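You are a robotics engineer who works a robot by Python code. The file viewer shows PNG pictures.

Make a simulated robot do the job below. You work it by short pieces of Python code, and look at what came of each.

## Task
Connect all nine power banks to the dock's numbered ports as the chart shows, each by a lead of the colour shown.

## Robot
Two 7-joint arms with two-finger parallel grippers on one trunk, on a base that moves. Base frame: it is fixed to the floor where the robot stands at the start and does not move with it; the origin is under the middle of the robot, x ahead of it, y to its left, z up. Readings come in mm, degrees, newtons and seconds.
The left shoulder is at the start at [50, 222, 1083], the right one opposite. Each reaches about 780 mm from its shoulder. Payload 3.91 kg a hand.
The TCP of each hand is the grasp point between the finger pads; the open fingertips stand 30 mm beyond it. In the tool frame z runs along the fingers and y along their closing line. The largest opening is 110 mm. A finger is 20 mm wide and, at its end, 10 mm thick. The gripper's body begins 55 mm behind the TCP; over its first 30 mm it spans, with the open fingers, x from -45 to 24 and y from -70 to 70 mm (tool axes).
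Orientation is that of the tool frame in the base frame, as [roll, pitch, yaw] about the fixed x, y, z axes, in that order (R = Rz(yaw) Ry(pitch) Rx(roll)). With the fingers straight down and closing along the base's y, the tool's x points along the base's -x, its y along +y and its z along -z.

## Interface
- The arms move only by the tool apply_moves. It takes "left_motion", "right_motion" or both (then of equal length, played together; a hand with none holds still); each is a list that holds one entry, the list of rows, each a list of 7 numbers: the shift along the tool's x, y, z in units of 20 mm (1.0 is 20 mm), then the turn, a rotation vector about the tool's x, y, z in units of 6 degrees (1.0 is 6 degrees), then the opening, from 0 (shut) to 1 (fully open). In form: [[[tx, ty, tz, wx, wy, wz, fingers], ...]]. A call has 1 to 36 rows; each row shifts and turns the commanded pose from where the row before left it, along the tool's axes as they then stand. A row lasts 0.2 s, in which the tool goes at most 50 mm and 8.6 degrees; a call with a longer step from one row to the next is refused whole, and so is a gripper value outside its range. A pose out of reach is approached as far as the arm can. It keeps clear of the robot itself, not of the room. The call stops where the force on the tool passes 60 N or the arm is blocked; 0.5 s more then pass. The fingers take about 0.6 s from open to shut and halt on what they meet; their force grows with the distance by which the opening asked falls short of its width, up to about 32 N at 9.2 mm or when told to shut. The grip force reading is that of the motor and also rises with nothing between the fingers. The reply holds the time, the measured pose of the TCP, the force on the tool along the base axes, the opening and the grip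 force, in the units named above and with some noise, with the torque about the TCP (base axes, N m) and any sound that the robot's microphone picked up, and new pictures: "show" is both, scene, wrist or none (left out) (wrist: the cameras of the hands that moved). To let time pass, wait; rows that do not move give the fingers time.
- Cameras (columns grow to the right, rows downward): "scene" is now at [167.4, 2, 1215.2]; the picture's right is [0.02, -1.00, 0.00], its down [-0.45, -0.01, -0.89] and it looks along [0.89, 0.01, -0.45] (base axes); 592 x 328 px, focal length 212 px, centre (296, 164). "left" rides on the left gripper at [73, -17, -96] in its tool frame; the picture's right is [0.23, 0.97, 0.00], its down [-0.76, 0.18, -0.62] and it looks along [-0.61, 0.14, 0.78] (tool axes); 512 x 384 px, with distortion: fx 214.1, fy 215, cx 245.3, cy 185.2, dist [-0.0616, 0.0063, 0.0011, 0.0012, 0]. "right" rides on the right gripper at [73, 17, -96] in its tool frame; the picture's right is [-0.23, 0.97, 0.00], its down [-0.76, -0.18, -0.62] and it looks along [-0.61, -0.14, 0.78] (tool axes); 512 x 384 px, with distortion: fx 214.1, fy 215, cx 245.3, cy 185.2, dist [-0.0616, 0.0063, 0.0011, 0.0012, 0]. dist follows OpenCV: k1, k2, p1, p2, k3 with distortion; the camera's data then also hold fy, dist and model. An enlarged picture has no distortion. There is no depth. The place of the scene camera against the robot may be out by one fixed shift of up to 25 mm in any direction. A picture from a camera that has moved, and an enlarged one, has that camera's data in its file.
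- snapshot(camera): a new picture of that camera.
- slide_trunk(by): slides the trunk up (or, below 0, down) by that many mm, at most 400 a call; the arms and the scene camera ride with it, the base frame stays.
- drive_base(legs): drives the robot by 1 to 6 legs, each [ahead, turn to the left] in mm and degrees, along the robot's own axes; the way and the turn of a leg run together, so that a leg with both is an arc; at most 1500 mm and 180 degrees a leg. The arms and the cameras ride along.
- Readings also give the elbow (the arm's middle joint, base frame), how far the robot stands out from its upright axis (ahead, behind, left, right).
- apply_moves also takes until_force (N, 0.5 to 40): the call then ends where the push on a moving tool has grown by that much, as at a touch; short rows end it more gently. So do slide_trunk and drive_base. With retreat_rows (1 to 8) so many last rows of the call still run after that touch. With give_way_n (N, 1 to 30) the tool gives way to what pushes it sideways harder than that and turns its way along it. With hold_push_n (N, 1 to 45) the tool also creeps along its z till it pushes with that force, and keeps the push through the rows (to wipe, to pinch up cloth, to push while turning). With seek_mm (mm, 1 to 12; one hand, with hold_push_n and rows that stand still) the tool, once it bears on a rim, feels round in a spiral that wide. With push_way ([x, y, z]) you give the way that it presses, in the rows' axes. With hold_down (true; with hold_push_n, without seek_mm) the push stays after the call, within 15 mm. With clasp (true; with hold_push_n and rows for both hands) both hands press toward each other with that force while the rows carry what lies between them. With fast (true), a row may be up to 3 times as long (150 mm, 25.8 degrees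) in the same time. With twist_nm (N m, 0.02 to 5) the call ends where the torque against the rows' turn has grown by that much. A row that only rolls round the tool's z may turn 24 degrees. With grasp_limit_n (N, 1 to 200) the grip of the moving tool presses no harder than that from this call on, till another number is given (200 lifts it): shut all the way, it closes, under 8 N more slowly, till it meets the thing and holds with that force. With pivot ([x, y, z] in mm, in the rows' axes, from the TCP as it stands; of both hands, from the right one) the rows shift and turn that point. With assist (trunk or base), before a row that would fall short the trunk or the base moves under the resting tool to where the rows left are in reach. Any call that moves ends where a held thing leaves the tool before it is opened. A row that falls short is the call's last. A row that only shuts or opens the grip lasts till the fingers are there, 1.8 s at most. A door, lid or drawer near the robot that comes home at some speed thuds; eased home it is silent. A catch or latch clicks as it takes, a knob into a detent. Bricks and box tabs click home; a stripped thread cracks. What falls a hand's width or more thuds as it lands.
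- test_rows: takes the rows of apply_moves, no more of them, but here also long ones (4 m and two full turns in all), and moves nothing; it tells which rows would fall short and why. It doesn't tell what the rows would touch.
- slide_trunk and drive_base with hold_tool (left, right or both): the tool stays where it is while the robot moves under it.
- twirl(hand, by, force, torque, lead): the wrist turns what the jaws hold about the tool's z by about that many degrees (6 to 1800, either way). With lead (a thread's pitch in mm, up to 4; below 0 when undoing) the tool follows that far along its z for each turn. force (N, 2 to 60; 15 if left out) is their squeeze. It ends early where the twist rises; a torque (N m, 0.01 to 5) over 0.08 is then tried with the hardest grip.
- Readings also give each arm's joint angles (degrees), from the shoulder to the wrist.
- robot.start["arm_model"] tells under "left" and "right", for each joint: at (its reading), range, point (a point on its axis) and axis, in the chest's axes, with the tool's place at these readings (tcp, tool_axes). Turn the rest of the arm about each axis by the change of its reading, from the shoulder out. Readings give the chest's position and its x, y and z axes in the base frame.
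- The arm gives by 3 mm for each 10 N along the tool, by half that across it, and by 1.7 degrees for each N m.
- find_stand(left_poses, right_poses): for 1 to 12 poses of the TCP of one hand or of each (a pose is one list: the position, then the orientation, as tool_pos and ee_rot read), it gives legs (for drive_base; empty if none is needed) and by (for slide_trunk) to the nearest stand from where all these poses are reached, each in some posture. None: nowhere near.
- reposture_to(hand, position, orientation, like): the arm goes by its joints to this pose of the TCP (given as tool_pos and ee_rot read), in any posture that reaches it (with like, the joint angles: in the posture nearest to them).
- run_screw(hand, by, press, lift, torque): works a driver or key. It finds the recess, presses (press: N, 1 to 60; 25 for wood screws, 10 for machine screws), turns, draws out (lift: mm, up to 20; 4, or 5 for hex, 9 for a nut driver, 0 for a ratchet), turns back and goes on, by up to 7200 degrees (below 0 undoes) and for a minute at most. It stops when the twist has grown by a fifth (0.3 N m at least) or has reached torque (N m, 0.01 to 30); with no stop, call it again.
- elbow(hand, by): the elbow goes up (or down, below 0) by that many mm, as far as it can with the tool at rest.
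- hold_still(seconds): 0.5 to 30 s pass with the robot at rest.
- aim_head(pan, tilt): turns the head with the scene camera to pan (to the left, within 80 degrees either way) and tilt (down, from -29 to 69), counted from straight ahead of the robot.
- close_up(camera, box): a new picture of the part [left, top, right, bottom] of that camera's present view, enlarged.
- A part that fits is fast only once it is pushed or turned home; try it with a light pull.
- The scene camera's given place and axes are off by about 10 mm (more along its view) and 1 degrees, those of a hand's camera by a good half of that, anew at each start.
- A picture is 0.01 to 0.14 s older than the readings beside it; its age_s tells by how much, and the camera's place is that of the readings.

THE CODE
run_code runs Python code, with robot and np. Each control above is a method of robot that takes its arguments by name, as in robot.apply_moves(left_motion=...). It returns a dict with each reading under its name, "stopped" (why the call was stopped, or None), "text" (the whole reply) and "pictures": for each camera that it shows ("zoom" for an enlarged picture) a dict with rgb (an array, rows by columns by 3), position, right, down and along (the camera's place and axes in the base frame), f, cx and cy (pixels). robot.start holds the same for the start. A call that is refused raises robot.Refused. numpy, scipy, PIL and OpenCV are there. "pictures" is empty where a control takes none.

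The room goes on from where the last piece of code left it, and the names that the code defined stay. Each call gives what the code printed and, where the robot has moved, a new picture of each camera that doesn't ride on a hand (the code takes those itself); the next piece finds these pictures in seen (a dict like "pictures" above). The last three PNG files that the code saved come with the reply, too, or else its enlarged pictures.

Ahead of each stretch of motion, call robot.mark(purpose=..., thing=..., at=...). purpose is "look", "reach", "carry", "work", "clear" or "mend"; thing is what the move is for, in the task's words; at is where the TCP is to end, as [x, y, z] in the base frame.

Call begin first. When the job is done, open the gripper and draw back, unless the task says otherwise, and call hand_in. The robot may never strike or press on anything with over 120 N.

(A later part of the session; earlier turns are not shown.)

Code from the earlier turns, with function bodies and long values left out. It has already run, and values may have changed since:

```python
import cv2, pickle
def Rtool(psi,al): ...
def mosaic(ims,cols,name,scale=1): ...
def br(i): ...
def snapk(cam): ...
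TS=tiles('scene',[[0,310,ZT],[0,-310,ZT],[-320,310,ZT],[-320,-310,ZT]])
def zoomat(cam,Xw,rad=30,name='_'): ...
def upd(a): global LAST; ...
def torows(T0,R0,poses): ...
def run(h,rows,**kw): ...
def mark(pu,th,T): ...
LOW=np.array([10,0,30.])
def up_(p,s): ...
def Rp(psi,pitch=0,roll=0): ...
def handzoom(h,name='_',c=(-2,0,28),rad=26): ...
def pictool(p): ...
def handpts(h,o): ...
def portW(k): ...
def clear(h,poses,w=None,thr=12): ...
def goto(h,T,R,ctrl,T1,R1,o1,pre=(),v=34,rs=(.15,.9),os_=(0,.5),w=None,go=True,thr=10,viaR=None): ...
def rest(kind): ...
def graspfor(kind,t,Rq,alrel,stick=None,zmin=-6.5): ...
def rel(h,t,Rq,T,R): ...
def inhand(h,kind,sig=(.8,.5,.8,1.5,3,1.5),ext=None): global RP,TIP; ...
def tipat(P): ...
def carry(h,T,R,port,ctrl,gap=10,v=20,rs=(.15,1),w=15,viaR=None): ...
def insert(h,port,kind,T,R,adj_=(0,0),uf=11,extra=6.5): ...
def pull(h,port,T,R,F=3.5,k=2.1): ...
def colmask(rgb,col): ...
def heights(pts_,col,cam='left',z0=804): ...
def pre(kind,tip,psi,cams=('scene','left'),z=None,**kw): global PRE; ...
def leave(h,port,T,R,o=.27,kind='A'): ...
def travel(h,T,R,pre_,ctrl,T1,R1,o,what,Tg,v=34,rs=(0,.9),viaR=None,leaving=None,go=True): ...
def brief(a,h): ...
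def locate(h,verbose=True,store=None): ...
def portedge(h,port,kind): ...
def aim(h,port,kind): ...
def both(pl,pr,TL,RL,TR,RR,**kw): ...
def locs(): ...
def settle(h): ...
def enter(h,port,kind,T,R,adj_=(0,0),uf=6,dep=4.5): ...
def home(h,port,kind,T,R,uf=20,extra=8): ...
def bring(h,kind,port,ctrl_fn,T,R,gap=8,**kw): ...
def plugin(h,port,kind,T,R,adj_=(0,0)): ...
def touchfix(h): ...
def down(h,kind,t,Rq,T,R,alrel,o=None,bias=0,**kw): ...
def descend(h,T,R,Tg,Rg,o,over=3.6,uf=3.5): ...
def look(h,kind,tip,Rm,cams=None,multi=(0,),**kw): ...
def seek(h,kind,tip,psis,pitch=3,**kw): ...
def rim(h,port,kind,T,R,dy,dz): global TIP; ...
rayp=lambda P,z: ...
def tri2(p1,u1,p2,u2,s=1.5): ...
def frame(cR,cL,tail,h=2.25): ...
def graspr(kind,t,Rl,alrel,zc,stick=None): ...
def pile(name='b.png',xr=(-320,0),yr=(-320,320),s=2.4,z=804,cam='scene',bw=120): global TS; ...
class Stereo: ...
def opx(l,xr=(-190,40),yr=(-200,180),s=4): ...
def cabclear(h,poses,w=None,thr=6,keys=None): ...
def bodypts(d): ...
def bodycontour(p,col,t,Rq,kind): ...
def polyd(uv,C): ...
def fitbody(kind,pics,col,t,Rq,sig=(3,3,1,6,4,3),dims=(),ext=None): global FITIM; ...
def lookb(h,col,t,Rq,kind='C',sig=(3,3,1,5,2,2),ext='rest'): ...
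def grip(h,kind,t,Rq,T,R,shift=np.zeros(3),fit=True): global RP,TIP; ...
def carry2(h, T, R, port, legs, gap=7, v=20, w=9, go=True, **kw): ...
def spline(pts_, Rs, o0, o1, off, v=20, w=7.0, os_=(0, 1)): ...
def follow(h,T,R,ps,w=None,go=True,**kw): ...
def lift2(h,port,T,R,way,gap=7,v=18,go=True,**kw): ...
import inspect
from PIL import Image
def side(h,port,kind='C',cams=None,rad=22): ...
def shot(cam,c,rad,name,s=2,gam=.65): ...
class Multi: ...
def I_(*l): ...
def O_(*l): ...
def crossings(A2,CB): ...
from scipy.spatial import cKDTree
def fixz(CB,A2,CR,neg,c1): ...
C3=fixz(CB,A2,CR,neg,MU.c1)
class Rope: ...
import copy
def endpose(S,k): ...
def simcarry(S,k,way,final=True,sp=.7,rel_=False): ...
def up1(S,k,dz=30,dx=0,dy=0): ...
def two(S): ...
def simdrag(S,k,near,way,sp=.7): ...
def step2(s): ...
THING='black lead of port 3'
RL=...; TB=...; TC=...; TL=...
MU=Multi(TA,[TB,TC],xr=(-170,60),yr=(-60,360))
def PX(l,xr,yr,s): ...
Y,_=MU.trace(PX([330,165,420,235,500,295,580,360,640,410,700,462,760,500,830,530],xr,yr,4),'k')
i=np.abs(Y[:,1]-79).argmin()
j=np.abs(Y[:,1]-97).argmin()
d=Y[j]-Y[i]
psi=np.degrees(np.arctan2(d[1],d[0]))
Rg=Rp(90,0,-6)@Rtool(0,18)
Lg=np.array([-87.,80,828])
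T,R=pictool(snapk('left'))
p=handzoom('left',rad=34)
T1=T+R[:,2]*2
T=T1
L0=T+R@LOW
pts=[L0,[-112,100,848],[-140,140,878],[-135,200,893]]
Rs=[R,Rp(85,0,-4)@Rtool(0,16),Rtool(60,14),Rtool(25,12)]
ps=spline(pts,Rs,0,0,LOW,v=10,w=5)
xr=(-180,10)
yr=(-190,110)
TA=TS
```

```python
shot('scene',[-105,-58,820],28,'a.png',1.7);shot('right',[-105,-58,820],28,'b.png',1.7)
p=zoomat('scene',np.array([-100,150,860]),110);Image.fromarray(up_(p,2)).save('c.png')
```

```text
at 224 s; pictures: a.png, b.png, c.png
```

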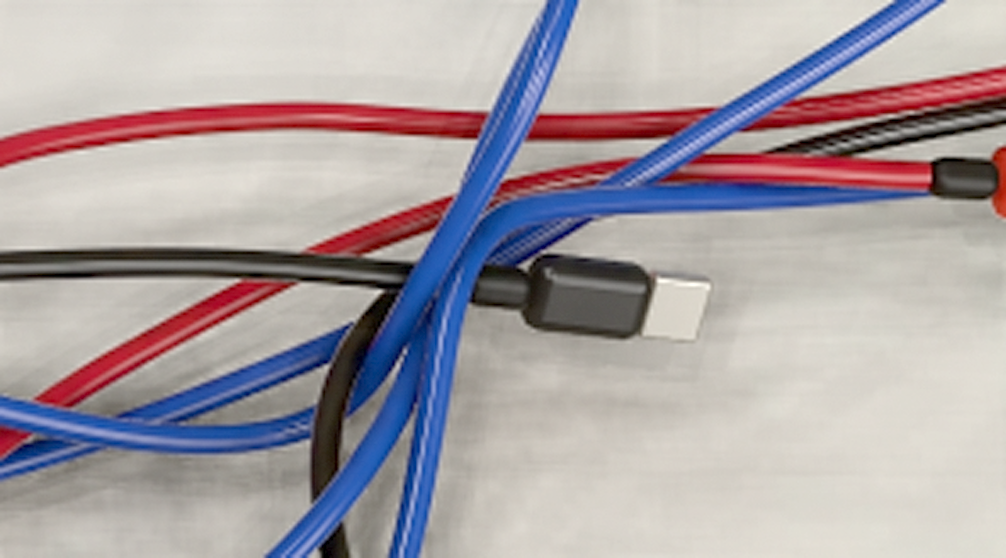

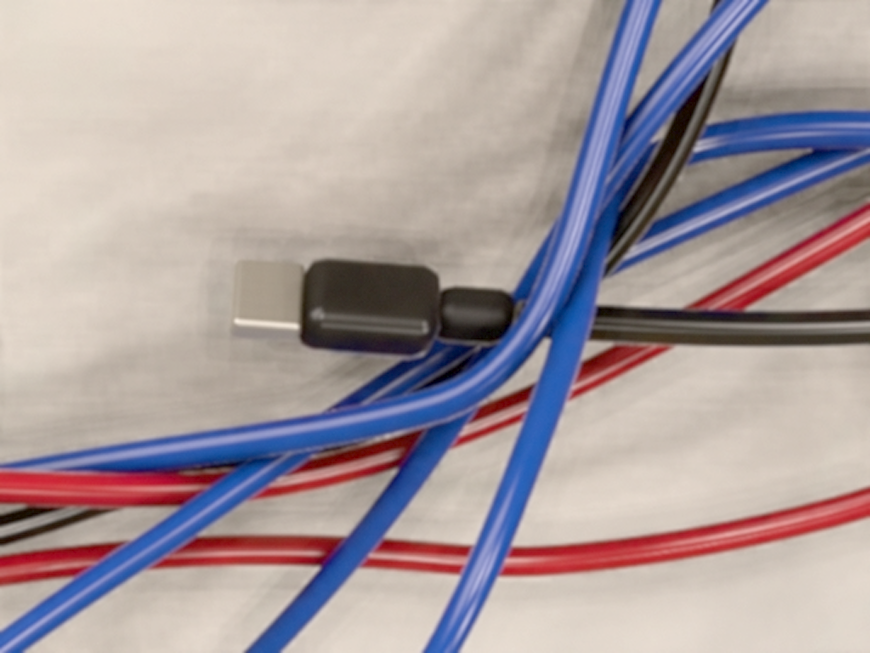

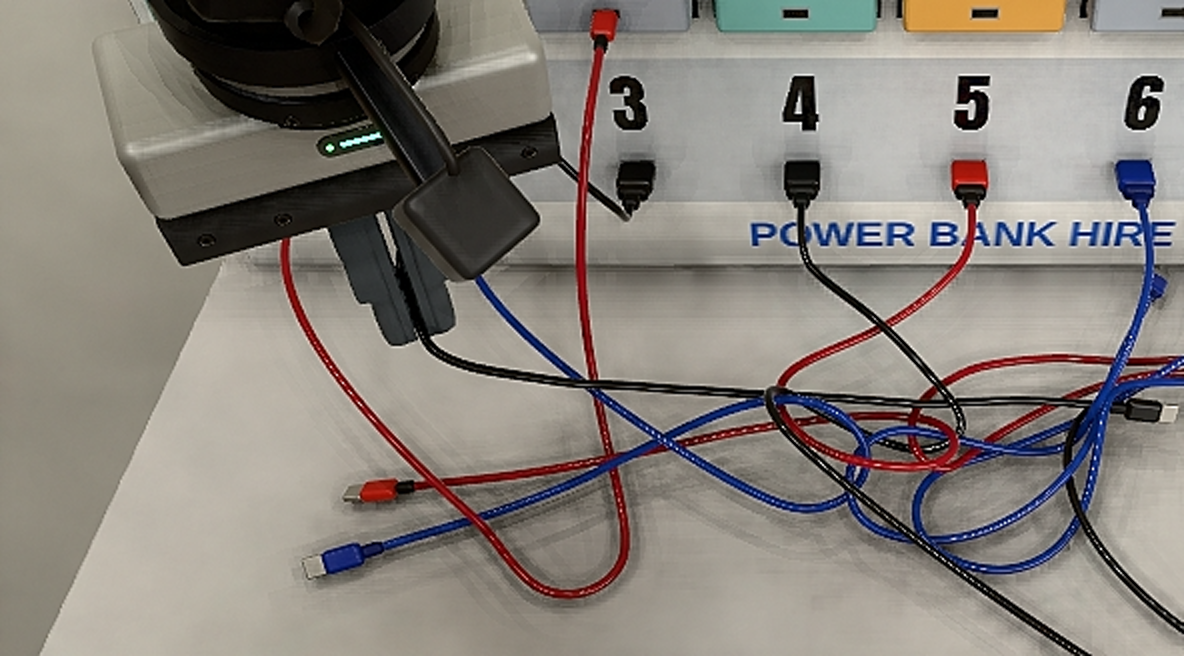

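```python
Image.fromarray(up_(snapk('left'),2)).save('a.png');shot('right',[-80,175,885],70,'b.png',1.7)
a=robot.hold_still(seconds=.5);upd(a);brief(a,'left')
```

```text
left t=224.8 TCP [-131.3  202.7  922.7] psi 24.9 al 12.1 roll -0.1 F [-0.6 -0.8 -0.2] grip 2.5 31.8 q [106, 37, -120, 103, -95, 67, -90] |
at 225 s; pictures: scene, a.png, b.png
```

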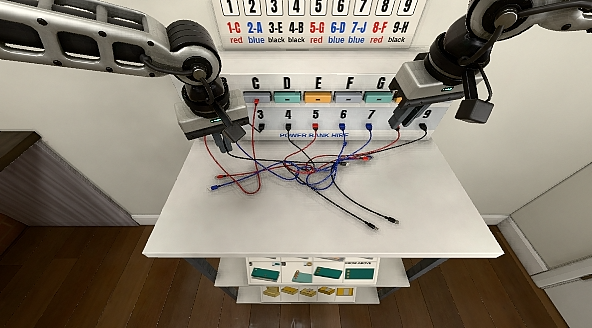

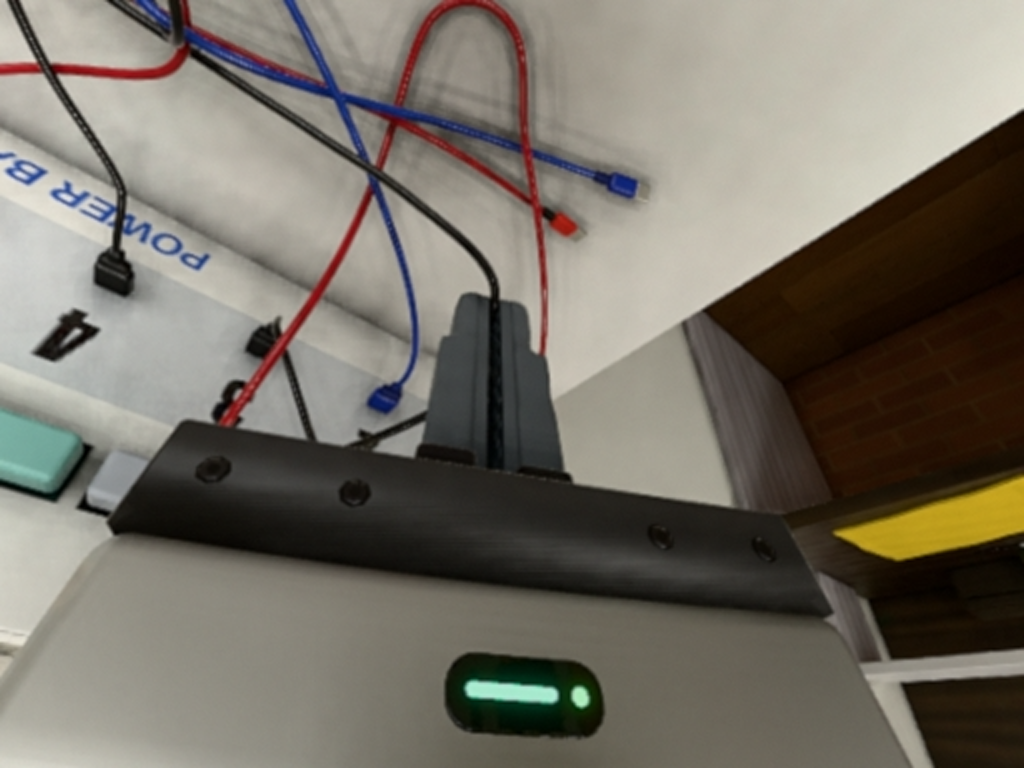

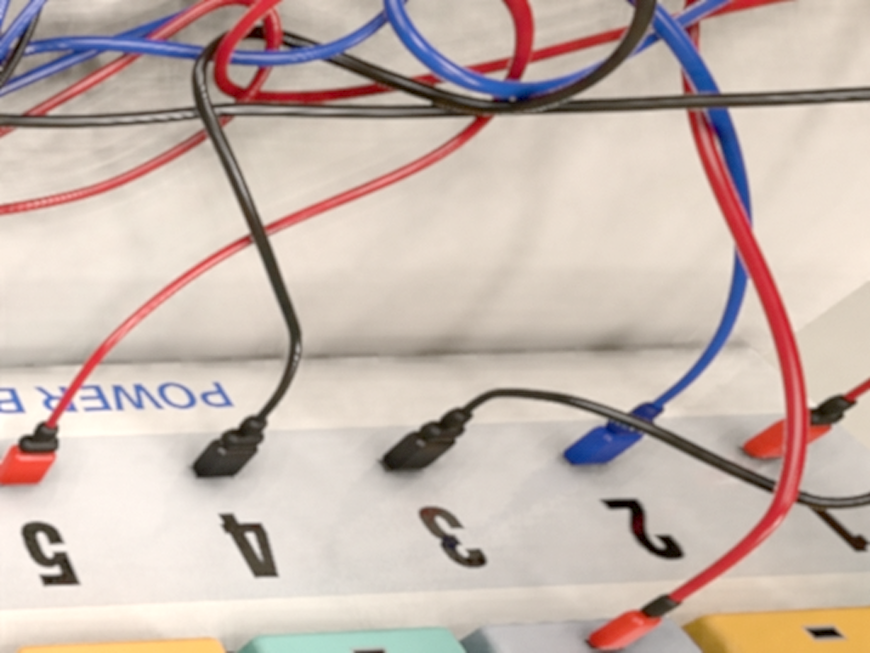

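```python
T,R=pictool(snapk('left'));L0=T+R@LOW
ps=spline([L0,[-124,228,893],[-108,250,893]],[R,Rtool(10,12),Rtool(-5,12)],0,0,LOW,v=8,w=5)
mark('work',THING+', drawn out of the knot',ps[-1][0]);a=follow('left',T,R,ps,4,until_force=5)
locs();TR,RR=locate('right',False)
pile('a.png',xr,yr,4,804,'scene',80);TA=TS
pile('b.png',xr,yr,4,804,'right',130);TB=TS
```

```text
clearance {} of 7
left t=227.4 TCP [-104.3  250.1  923.8] psi -5.1 al 11.7 roll 0.1 F [ 0.6 -1.7 -1. ] grip 2.3 31.8 q [104, 45, -118, 97, -91, 62, -134] | 
scene corr [ 0.02  0.11  0.12 -0.   -0.    0.  ] 6
at 228 s; pictures: scene, a.png, b.png
```

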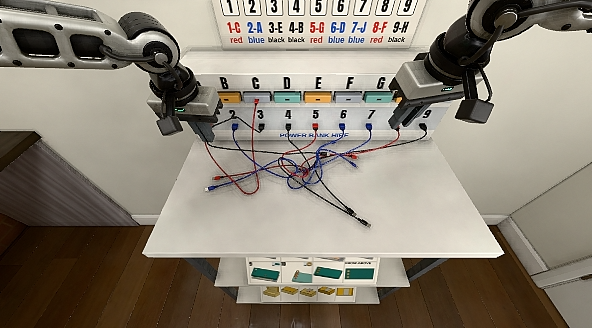

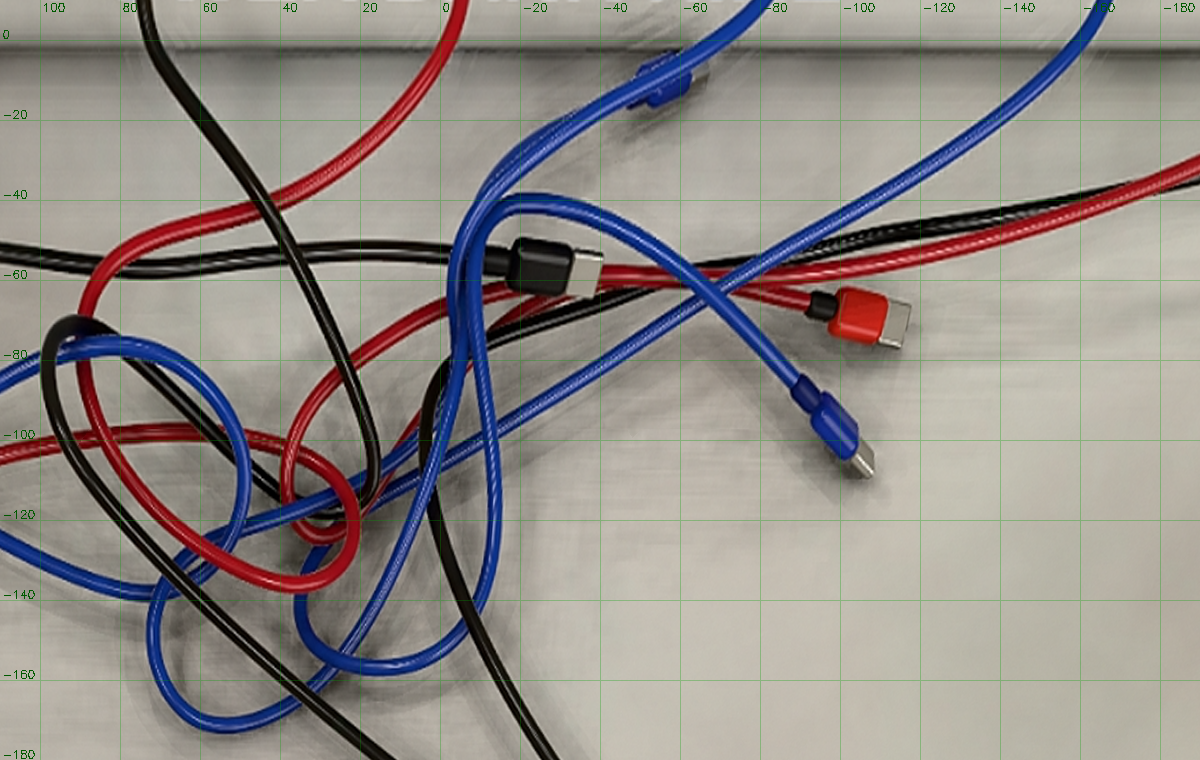

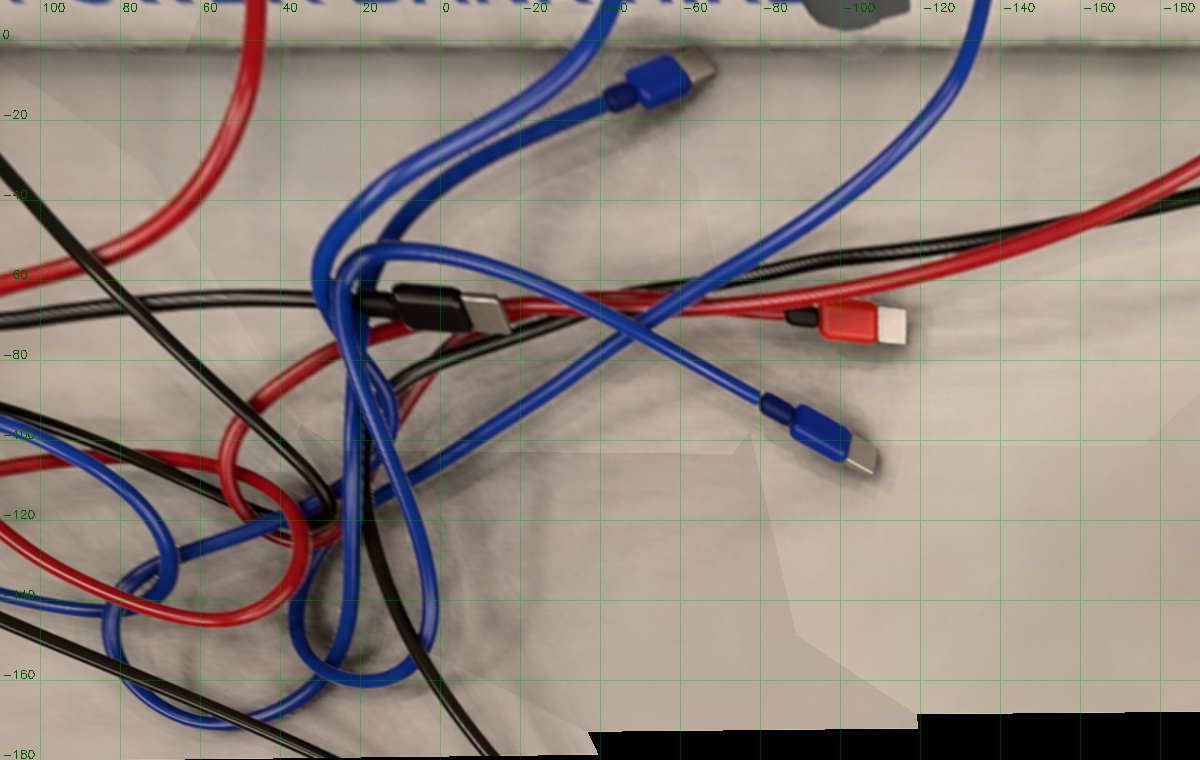

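```python
shot('scene',[-105,-10,822],50,'a.png',2);shot('right',[-105,-10,822],50,'b.png',2)
XR=(-300,100);YR=(-380,340)
pile('c.png',XR,YR,2.2,804,'scene',110);TA=TS
```

```text
at 228 s; pictures: a.png, b.png, c.png
```

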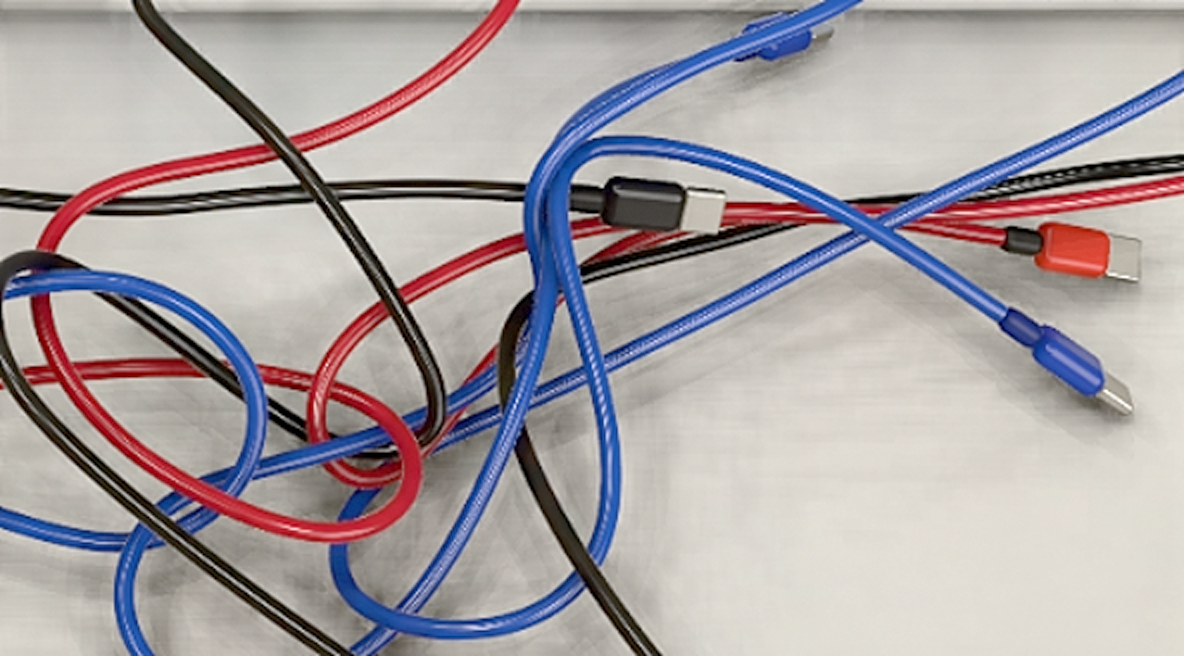

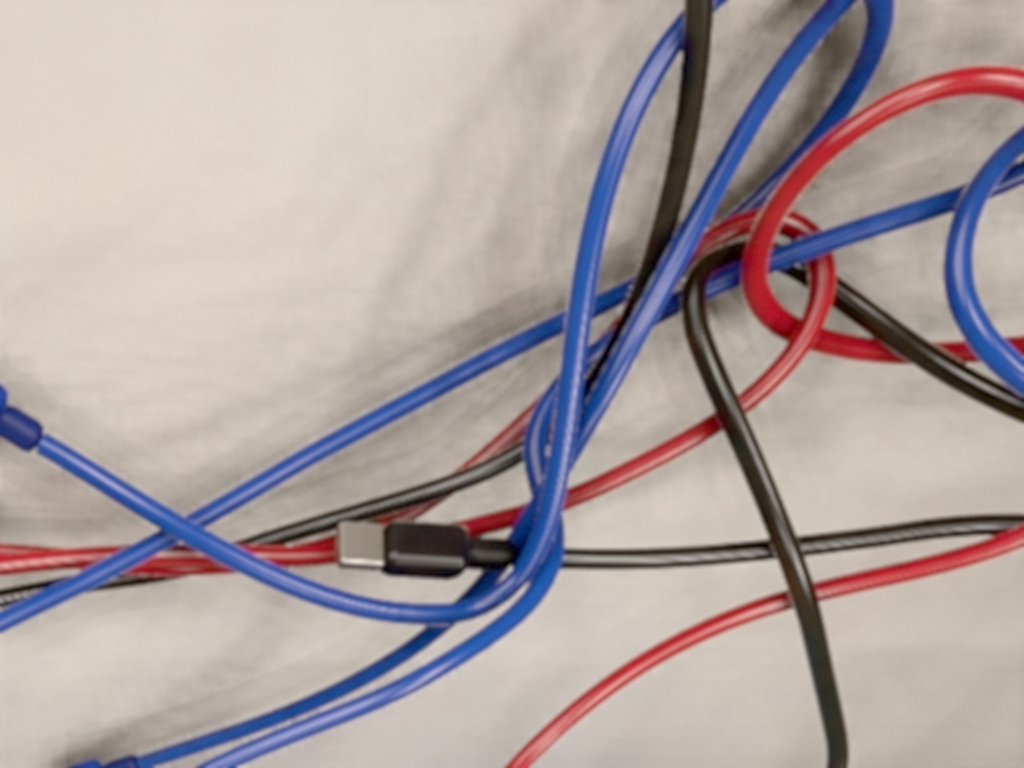

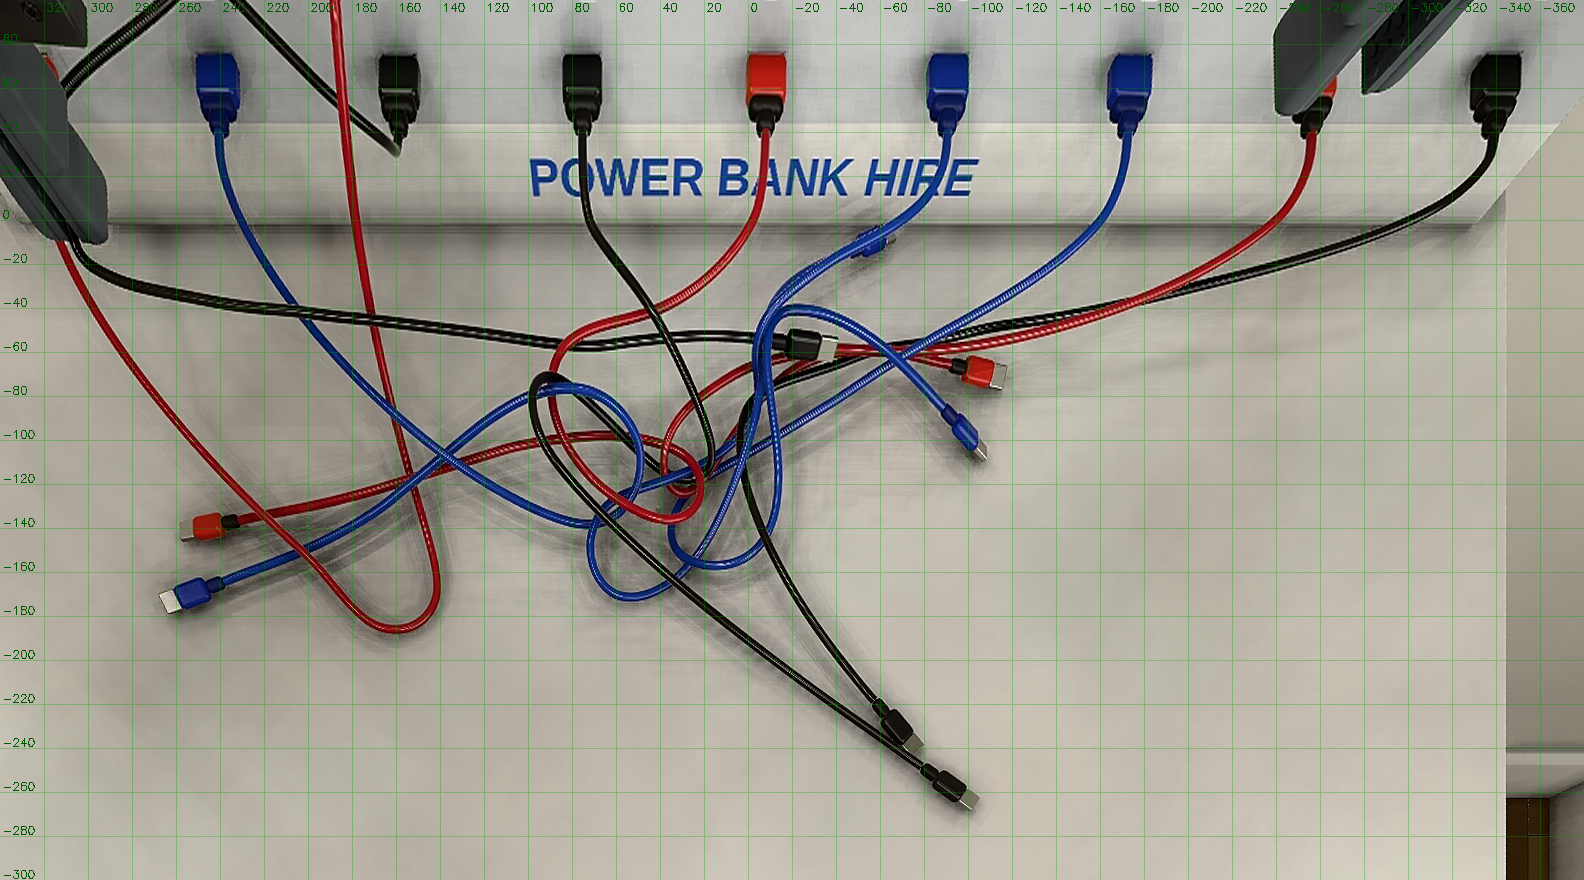

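```python
pile(None,(-260,60),(-340,300),2.2,804,'right',150);TB=TS
pile(None,(-260,60),(-50,340),2.2,804,'left',170);TC=TS
MU=Multi(TA,[TB,TC])
def I4(*l): return [(10-v/4,110-u/4) for u,v in zip(l[::2],l[1::2])]
PLN={'R1':O_(766,132)+I4(462,0,435,65,370,150,290,205,200,230,130,250,95,290,85,360,100,440,150,515,220,565,290,585,335,572,355,525,335,475,280,447,180,432,80,440,0,457)+O_(420,480,320,503,240,520,180,531),
'K3':O_(582,132)+I4(145,0,160,65,215,140,275,220,320,310,360,400,375,460,360,505,325,517,280,497,200,430,130,360,95,327,60,335,48,390,70,460,130,535,230,620,320,697,390,758)+O_(820,690,922,766,975,803),
'B1':O_(218,132,225,185,255,250,310,325,380,400,445,455)+I4(0,548,70,580,140,595,190,580,232,535,245,470,220,400,170,357,110,344,50,357,0,385)+O_(445,452,380,503,300,552,225,582,162,603),
'K1':O_(75,245,100,275,170,298,300,317,440,330)+I4(0,250,130,268,260,255,400,248,490,260,600,277),
'R3':O_(1312,132,1300,190,1250,245,1170,290)+I4(1080,210,960,250,820,270,680,274,600,275,510,292,420,320,340,370,295,430,290,490,315,530,350,525,385,475,430,415,490,345,560,305,640,285,730,288,808,302,905,325),
'K2':O_(1494,132,1485,175,1420,222,1300,262)+I4(1200,183,1050,212,900,232,780,255,660,282,550,315,470,350,433,390,425,450,435,520,465,600,510,685,555,760)+O_(830,645,876,702,918,748),
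'B2':O_(947,132,940,175)+I4(760,0,710,42,640,85,560,135,490,195,458,260,457,330,445,385,415,440,370,480,300,508,230,535,180,570,155,620,157,680,190,718,250,722,310,693,360,635,405,550,440,460,462,370,470,290,480,220,510,165,570,125,630,100,705,70),
'B3':O_(1127,132)+I4(1100,0,1070,55,990,125,880,200,760,270,640,345,520,415,420,470,350,515,310,565,302,615,330,655,390,668,450,645,485,590,495,510,485,410,476,320,477,250,500,210,540,203,600,220,670,260,740,320,795,380,868,470),
'R2':O_(37,132,42,185,60,240,100,315,170,410,250,500,320,570,365,618,400,628,430,608,437,560,420,500,395,410,370,290,350,150,337,0)}
Z0={'K1':892};Z1={'R2':925,'K3':802,'K2':802,'B2':802}
CB={};A2={}
for k_,P_ in PLN.items():
    CB[k_],A2[k_]=MU.trace(P_,{'R':'r','K':'k','B':'b'}[k_[0]],Z0.get(k_,858),Z1.get(k_));Y=CB[k_];print(k_,'len %.0f'%np.linalg.norm(np.diff(Y,axis=0),axis=1).sum(),np.round(Y[0]),np.round(Y[-1]),np.round(Y[::8,2]-800).astype(int).tolist())
CR=crossings(A2,CB)
print('; '.join('%d %s.%d %s.%d (%d,%d) %.0f'%(i,a,m,b,n_,(110-P_[1])*4,(10-P_[0])*4,dz) for i,(a,m,b,n_,P_,dz) in enumerate(CR)))
```

```text
R1 len 489 [-27.  -0. 859.] [-144.  256.  808.] [59, 60, 56, 49, 43, 44, 48, 44, 38, 31, 25, 21, 20, 19, 18, 20, 22, 16, 16, 14, 10, 5, 8]
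K3 len 490 [-27.  72. 859.] [-264. -104.  802.] [59, 58, 55, 52, 48, 40, 29, 15, 11, 24, 39, 55, 55, 45, 37, 28, 19, 11, 5, 2, 2, 2, 2]
B1 len 491 [-27. 215. 859.] [-180.  262.  812.] [59, 60, 60, 56, 50, 45, 41, 36, 30, 21, 15, 15, 24, 38, 46, 44, 38, 31, 23, 16, 10, 6, 5, 11]
K1 len 313 [-107.  251.  893.] [-97. -32. 843.] [93, 82, 70, 64, 63, 60, 56, 52, 50, 45, 43, 41, 39, 34, 39]
R3 len 504 [ -26. -216.  859.] [ -79. -113.  812.] [59, 61, 61, 58, 46, 38, 32, 29, 29, 27, 23, 25, 29, 30, 26, 16, 13, 13, 19, 14, 14, 14, 9]
K2 len 499 [ -26. -288.  858.] [-239.  -78.  802.] [58, 56, 46, 38, 31, 27, 25, 23, 22, 22, 25, 29, 33, 34, 28, 26, 22, 22, 22, 20, 15, 9, 3, 2]
B2 len 483 [-26. -72. 859.] [ -6. -67. 803.] [59, 59, 56, 56, 53, 47, 36, 29, 19, 17, 18, 14, 5, 4, 10, 19, 29, 34, 38, 30, 18, 7]
B3 len 491 [ -25. -143.  858.] [-112. -105.  810.] [58, 57, 56, 51, 46, 43, 38, 32, 22, 11, 7, 5, 6, 11, 19, 25, 31, 36, 42, 42, 38, 31, 20, 11]
R2 len 433 [-25. 287. 858.] [-64. 147. 925.] [58, 62, 59, 54, 49, 44, 38, 38, 37, 31, 20, 13, 7, 3, 10, 18, 29, 44, 58, 73, 87, 100, 111, 120, 125]
0 R1.63 R1.116 (97,434) 20; 1 R1.34 K3.30 (275,210) -7; 2 R1.54 K3.85 (85,326) -4; 3 R1.93 K3.57 (354,515) 7; 4 R1.108 K3.72 (206,433) -6; 5 R1.120 K3.96 (62,442) -35; 6 R1.55 B1.118 (84,338) -0; 7 R1.77 B1.91 (208,558) 10; 8 R1.105 B1.102 (242,438) -16; 9 R1.132 B1.63 (-76,483) -12; 10 R1.141 B1.145 (-179,519) -6; 11 R1.48 K1.76 (115,261) 7; 12 R1.92 R3.126 (354,528) 6; 13 R1.101 R3.116 (289,449) -2; 14 R1.76 B2.80 (197,552) 9; 15 R1.95 B2.66 (346,491) 3; 16 R1.85 B3.93 (300,584) 19; 17 R1.93 B3.85 (354,515) 15; 18 R1.139 R2.120 (-155,512) -1; 19 R1.162 R2.68 (-426,573) -26; 20 K3.67 B1.99 (249,473) -14; 21 K3.82 B1.115 (119,346) -3; 22 K3.89 B1.121 (50,348) 13; 23 K3.112 B1.88 (182,581) 22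; 24 K3.34 K1.91 (290,247) 5; 25 K3.44 R3.107 (341,357) 6; 26 K3.62 R3.120 (300,509) -7; 27 K3.54 B2.64 (374,474) 0; 28 K3.62 B2.71 (300,509) -7; 29 K3.111 B2.82 (173,573) 20; 30 K3.126 B2.106 (312,690) 16; 31 B1.60 B1.137 (-120,459) 3; 32 B1.31 K1.37 (-370,213) -12; 33 B1.86 B2.84 (155,593) -3; 34 B1.94 B2.77 (231,536) 3; 35 B1.51 R2.131 (-204,389) 5; 36 B1.143 R2.121 (-164,504) 5; 37 B1.163 R2.76 (-365,639) -18; 38 K1.116 R3.86 (587,275) 17; 39 K1.105 B2.43 (455,254) -9; 40 K1.106 B2.145 (467,256) -4; 41 K1.106 B3.143 (467,256) -7; 42 K1.47 R2.144 (-247,229) -2; 43 R3.43 K2.67 (1102,202) 14; 44 R3.77 K2.101 (700,274) -9; 45 R3.137 K2.127 (424,421) -9; 46 R3.147 K2.116 (506,332) -9; 47 R3.159 K2.104 (642,284) -21; 48 R3.96 B2.141 (473,301) -7; 49 R3.97 B2.48 (461,305) -8; 50 R3.121 B2.71 (295,507) -1; 51 R3.132 B2.62 (388,469) -9; 52 R3.138 B2.56 (432,411) -14; 53 R3.141 B2.135 (454,383) -16; 54 R3.72 B3.47 (760,273) -12; 55 R3.77 B3.164 (700,274) -10; 56 R3.95 B3.139 (484,298) -9; 57 R3.125 B3.88 (332,531) 8; 58 R3.129 B3.83 (370,502) 8; 59 R3.144 B3.135 (478,355) -17; 60 R3.163 B3.166 (691,284) -18; 61 R3.166 B3.49 (727,287) -23; 62 K2.121 B2.137 (467,351) -8; 63 K2.122 B2.53 (457,359) -7; 64 K2.128 B2.58 (425,421) -4; 65 K2.133 B2.125 (427,482) -3; 66 K2.93 B3.43 (790,252) -9; 67 K2.101 B3.165 (695,273) 0; 68 K2.119 B3.136 (488,338) -9; 69 K2.131 B3.78 (425,458) 14; 70 K2.144 B3.113 (469,608) 2; 71 B2.28 B2.161 (587,117) 39; 72 B2.38 B2.150 (492,192) 16; 73 B2.110 B3.100 (339,662) -0; 74 B2.128 B3.77 (437,468) 21; 75 B3.51 B3.167 (716,296) 4; 76 B3.73 B3.128 (488,432) -20
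at 228 s; pictures: 1760_zoom.png, 1761_zoom.png, 1762_zoom.png
```

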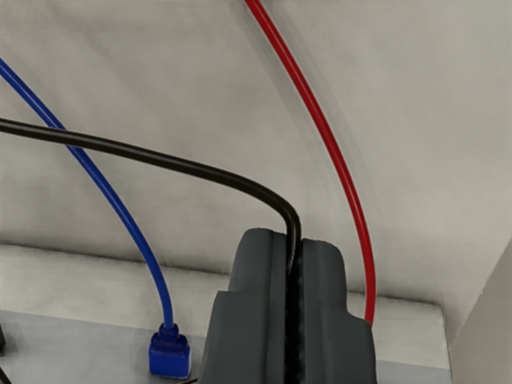

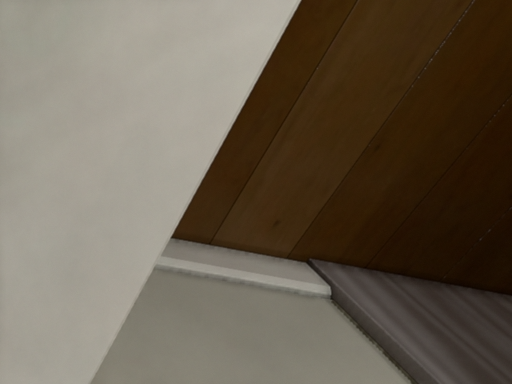

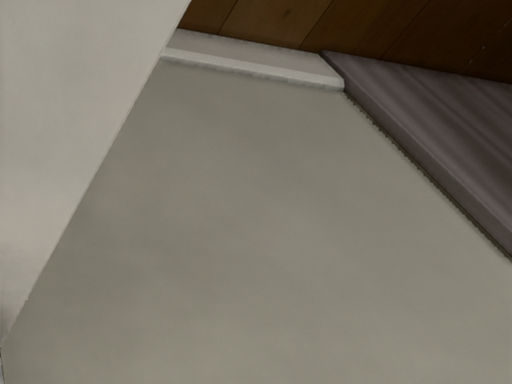

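```python
neg={1,2,4,5,6,8,9,10,13,19,20,21,26,28,32,33,37,39,41,45,46,47,48,49,50,51,52,53,54,55,56,59,60,61,62,63,65,66,67,68,73,75,76}
C3=fixz(CB,A2,CR,neg,MU.c1)
C3['K1']=np.r_[[[-27,143.8,859],[-42,145,862],[-55,160,895],[-62,190,930],[-75,230,928],[-90,250,910]],C3['K1']]
C3['R2']=np.r_[C3['R2'],[[-60,145,938],[-50,144,944],[-38,143.8,944.8],[-9.5,143.8,944.8]]]
S0=Rope(C3,.7);S0.hold('R2',portW('C')+[6.5,0,0],[1,0,0]);j=S0.ks.index('K1')*S0.n;i=np.linalg.norm(S0.rope('K1')-[-107,251,893],axis=1).argmin();HK=[j+i,j+i-2]
for q in HK: S0.fix[q]=S0.x[q].copy()
i0=two(S0)
for q in range(120): S0.step()
print(S0.tens());ims=[i0,two(S0)]
S=copy.deepcopy(S0)
simcarry(S,'B3',[up1(S,'B3',30),[-95,-200,890,-90],[-40,-280,942,0]]);ims.append(two(S));S5=copy.deepcopy(S)
S=copy.deepcopy(S0)
simcarry(S,'R3',[[-95,-175,815,-100],[-100,-160,900,-70],[-40,-80,942,0]]);ims.append(two(S));S6=S
mosaic(ims,2,'a.png')
```

```text
min sep 3.347831660851341
{'R1': 0.01, 'K3': 0.01, 'B1': 0.02, 'K1': 0.02, 'R3': 0.02, 'K2': 0.05, 'B2': -0.01, 'B3': 0.06, 'R2': 0.04}
B3 max 0.17 {'B1': 0.06, 'B2': 0.06, 'B3': 0.11} dmin 3.4 {'R1': [-144, 248, 802, 99], 'K3': [-264, -103, 803, -126], 'B1': [-177, 262, 803, 114], 'K1': [-78, -6, 805, -81], 'R3': [-73, -117, 803, -77], 'K2': [-214, -110, 802, 156], 'B2': [-1, -71, 803, -45]}
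R3 max 0.37 {'R3': 0.15} dmin 3.5 {'R1': [-140, 223, 802, 100], 'K3': [-264, -103, 803, -126], 'B1': [-173, 255, 803, 112], 'K1': [-77, -4, 814, -70], 'K2': [-226, -66, 802, -141], 'B2': [-3, -71, 802, -14], 'B3': [-127, -172, 803, -108]}
at 228 s; pictures: a.png
```

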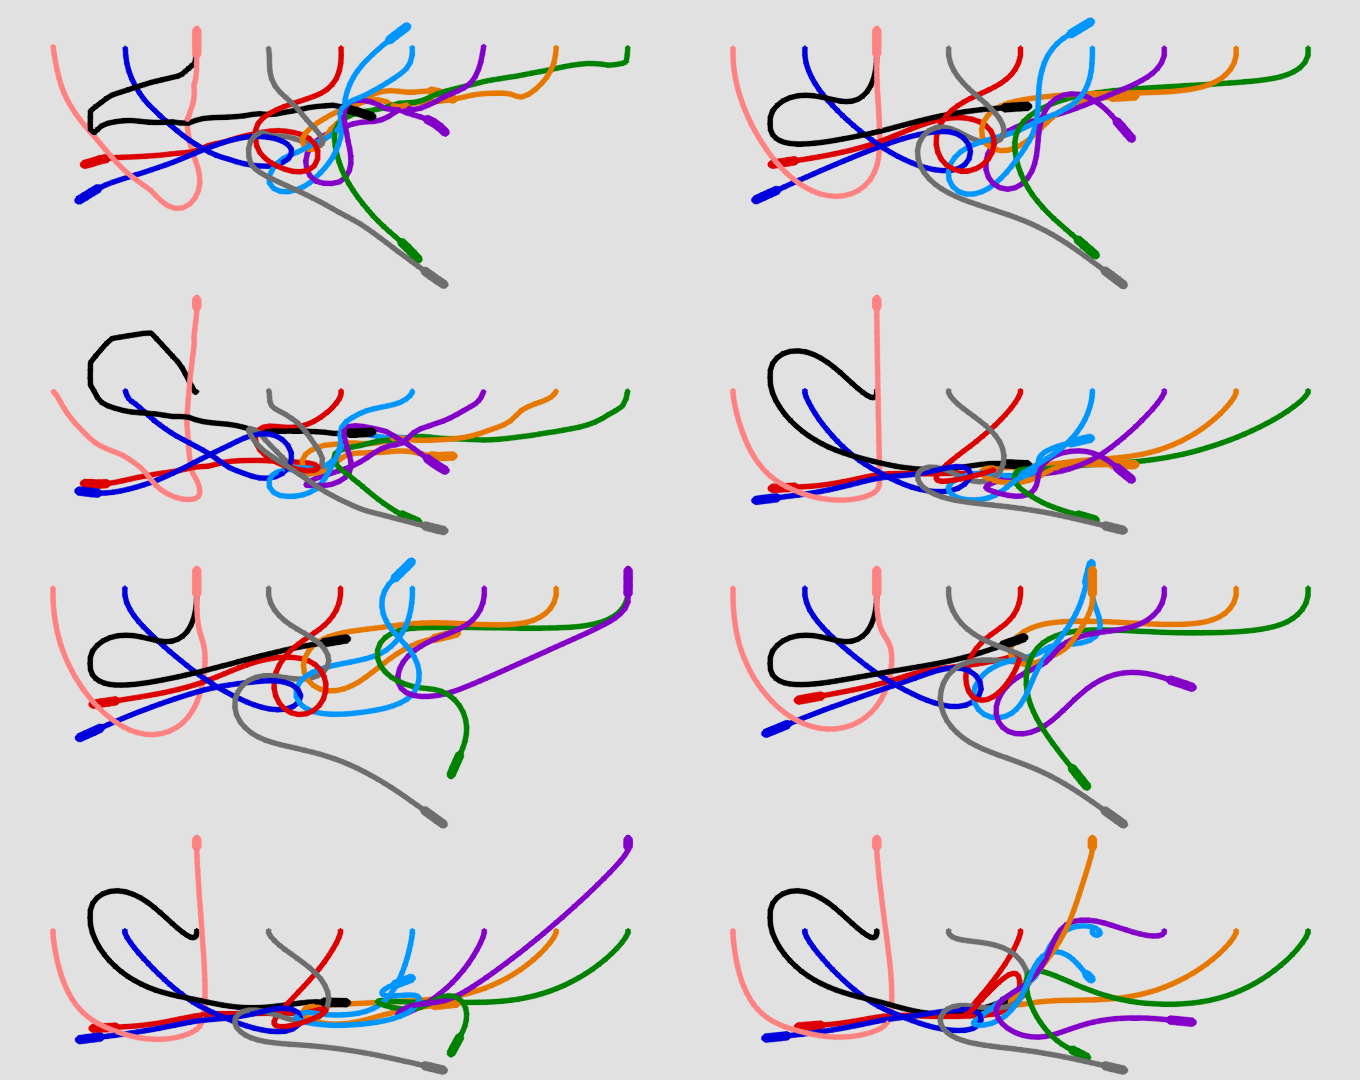

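```python
def topdraw(C,xr=(-200,10),yr=(-230,70),sc=5,extra=None):
    im=np.full((int((xr[1]-xr[0])*sc),int((yr[1]-yr[0])*sc),3),230,np.uint8);sg=[]
    for x_ in range(-400,20,20): cv2.line(im,(0,int((xr[1]-x_)*sc)),(im.shape[1],int((xr[1]-x_)*sc)),(200,200,200),1);cv2.putText(im,str(x_),(2,int((xr[1]-x_)*sc)),0,.4,(0,90,0),1)
    for y_ in range(-400,400,20): cv2.line(im,(int((yr[1]-y_)*sc),0),(int((yr[1]-y_)*sc),im.shape[0]),(200,200,200),1);cv2.putText(im,str(y_),(int((yr[1]-y_)*sc),12),0,.4,(0,90,0),1)
    COL={'R1':(220,0,0),'R2':(255,130,130),'R3':(230,120,0),'B1':(0,0,220),'B2':(0,150,255),'B3':(130,0,200),'K1':(0,0,0),'K2':(0,130,0),'K3':(110,110,110)}
    U=lambda p:(int((yr[1]-p[1])*sc),int((xr[1]-p[0])*sc))
    for k,Y in C.items():
        d=np.r_[0,np.cumsum(np.linalg.norm(np.diff(Y,axis=0),axis=1))]
        for i in range(len(Y)-1): sg.append((Y[i,2]+Y[i+1,2],k,Y[i],Y[i+1],d[-1]-d[i]<22))
    for z_,k,p,q,pl in sorted(sg,key=lambda t:t[0]): cv2.line(im,U(p),U(q),COL[k],int(sc*(7 if pl else 2.5)),cv2.LINE_AA)
    for k,Y in C.items():
        for p in Y[::-max(1,len(Y)//22)]: cv2.putText(im,'%d'%(p[2]-800),(U(p)[0]+7,U(p)[1]-7),0,.45,COL[k],1,cv2.LINE_AA)
    if extra is not None:
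        for p in extra: cv2.circle(im,U(p),2,(255,0,255),-1)
    return im
Image.fromarray(topdraw(C3,(-180,10),(-230,70),4.5)).save('a.png')
Image.fromarray(topdraw({k:S5.rope(k) for k in S5.ks},(-180,10),(-230,70),4.5)).save('b.png')
```

```text
at 228 s; pictures: a.png, b.png
```

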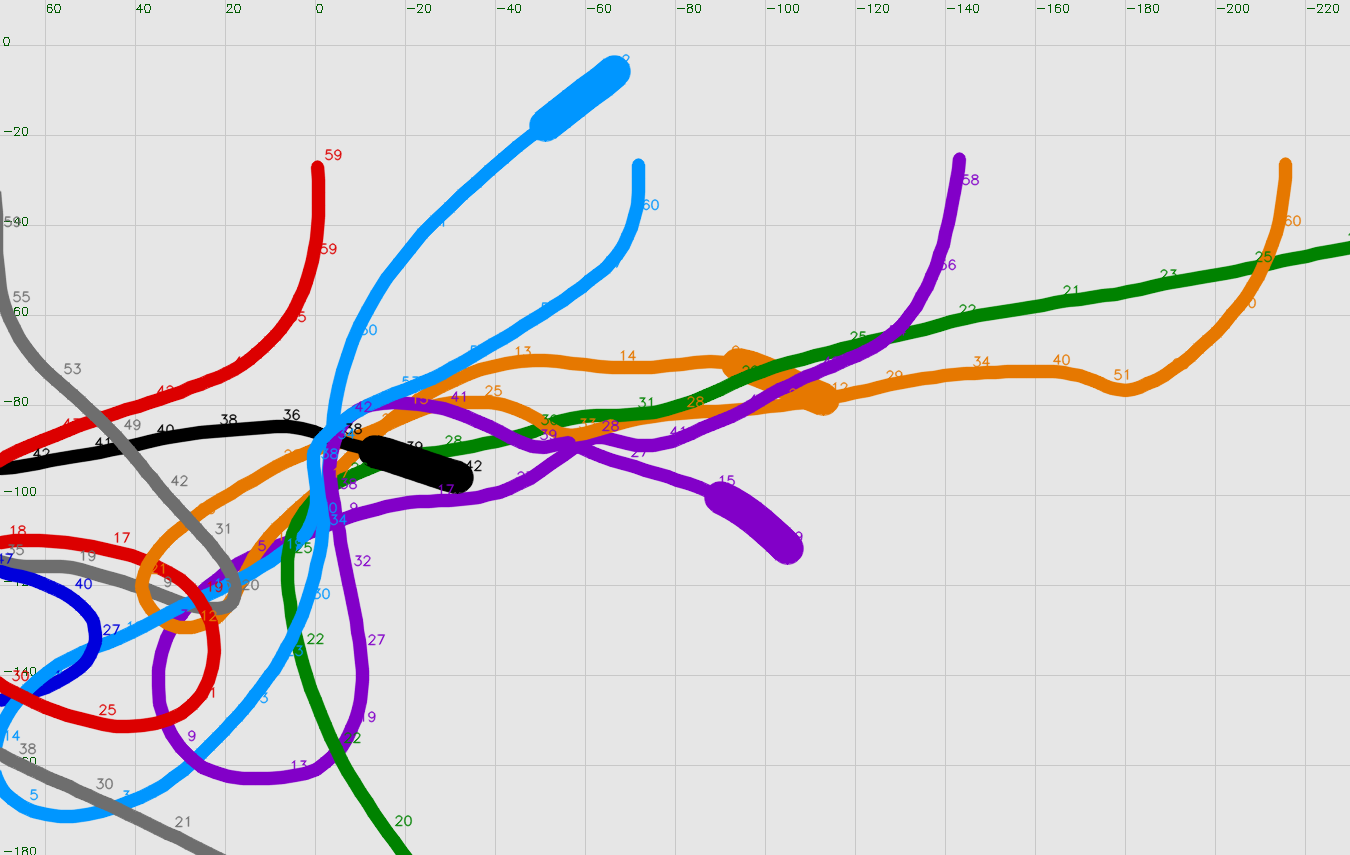

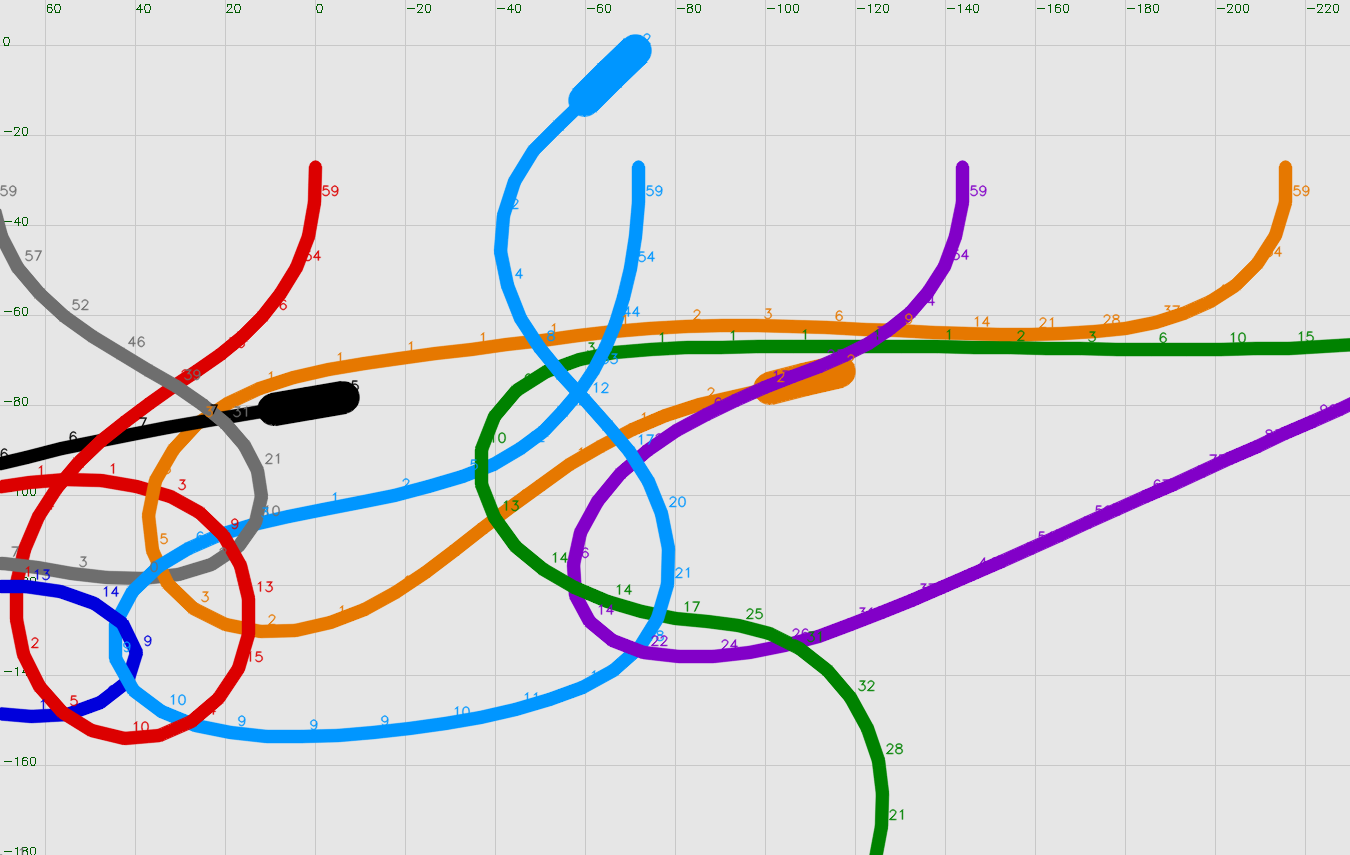

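```python
def fit2(col,t,Rq,cams=('scene','right'),sig=(4,4,4,10,10,20),ext=None,it=2):
    t=np.array(t,float)
    for i in range(it):
        pics=[zoomat(c,t+Rq@[-13,0,0],17) for c in cams];t,Rq=fitbody('C',pics,col,t,Rq,sig=sig,ext=ext)
    return t,Rq
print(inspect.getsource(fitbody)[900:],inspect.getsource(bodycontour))
t,Rq=fit2('r',[-78,-113,810],Rp(-103,0,0))
shot('scene',t+Rq@[-13,0,0],16,'b.png',1.3);shot('right',t+Rq@[-13,0,0],16,'c.png',1.3)
```

```text
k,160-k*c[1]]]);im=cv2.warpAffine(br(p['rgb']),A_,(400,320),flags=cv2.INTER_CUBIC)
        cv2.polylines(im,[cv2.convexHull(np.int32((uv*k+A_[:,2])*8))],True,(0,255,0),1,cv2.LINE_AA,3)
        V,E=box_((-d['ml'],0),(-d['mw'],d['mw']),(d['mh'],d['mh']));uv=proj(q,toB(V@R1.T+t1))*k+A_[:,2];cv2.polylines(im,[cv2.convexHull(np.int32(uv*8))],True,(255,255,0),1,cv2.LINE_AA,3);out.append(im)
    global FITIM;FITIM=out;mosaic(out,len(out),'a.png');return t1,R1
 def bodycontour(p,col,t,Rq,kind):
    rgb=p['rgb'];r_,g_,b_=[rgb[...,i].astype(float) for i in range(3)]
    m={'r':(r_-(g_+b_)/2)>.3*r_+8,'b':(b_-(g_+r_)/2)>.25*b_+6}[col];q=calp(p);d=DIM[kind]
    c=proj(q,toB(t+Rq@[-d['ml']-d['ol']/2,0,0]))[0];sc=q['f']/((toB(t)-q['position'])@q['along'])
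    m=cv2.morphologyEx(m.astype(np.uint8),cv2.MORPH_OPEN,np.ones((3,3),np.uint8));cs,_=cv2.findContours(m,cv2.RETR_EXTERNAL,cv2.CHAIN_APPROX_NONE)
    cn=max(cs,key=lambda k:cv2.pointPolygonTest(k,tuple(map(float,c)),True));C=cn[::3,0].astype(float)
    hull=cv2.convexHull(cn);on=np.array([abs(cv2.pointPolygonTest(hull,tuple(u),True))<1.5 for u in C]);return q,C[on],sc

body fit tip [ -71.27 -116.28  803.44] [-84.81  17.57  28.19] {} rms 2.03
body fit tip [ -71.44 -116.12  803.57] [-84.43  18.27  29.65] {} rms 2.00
at 228 s; pictures: a.png, b.png, c.png
```

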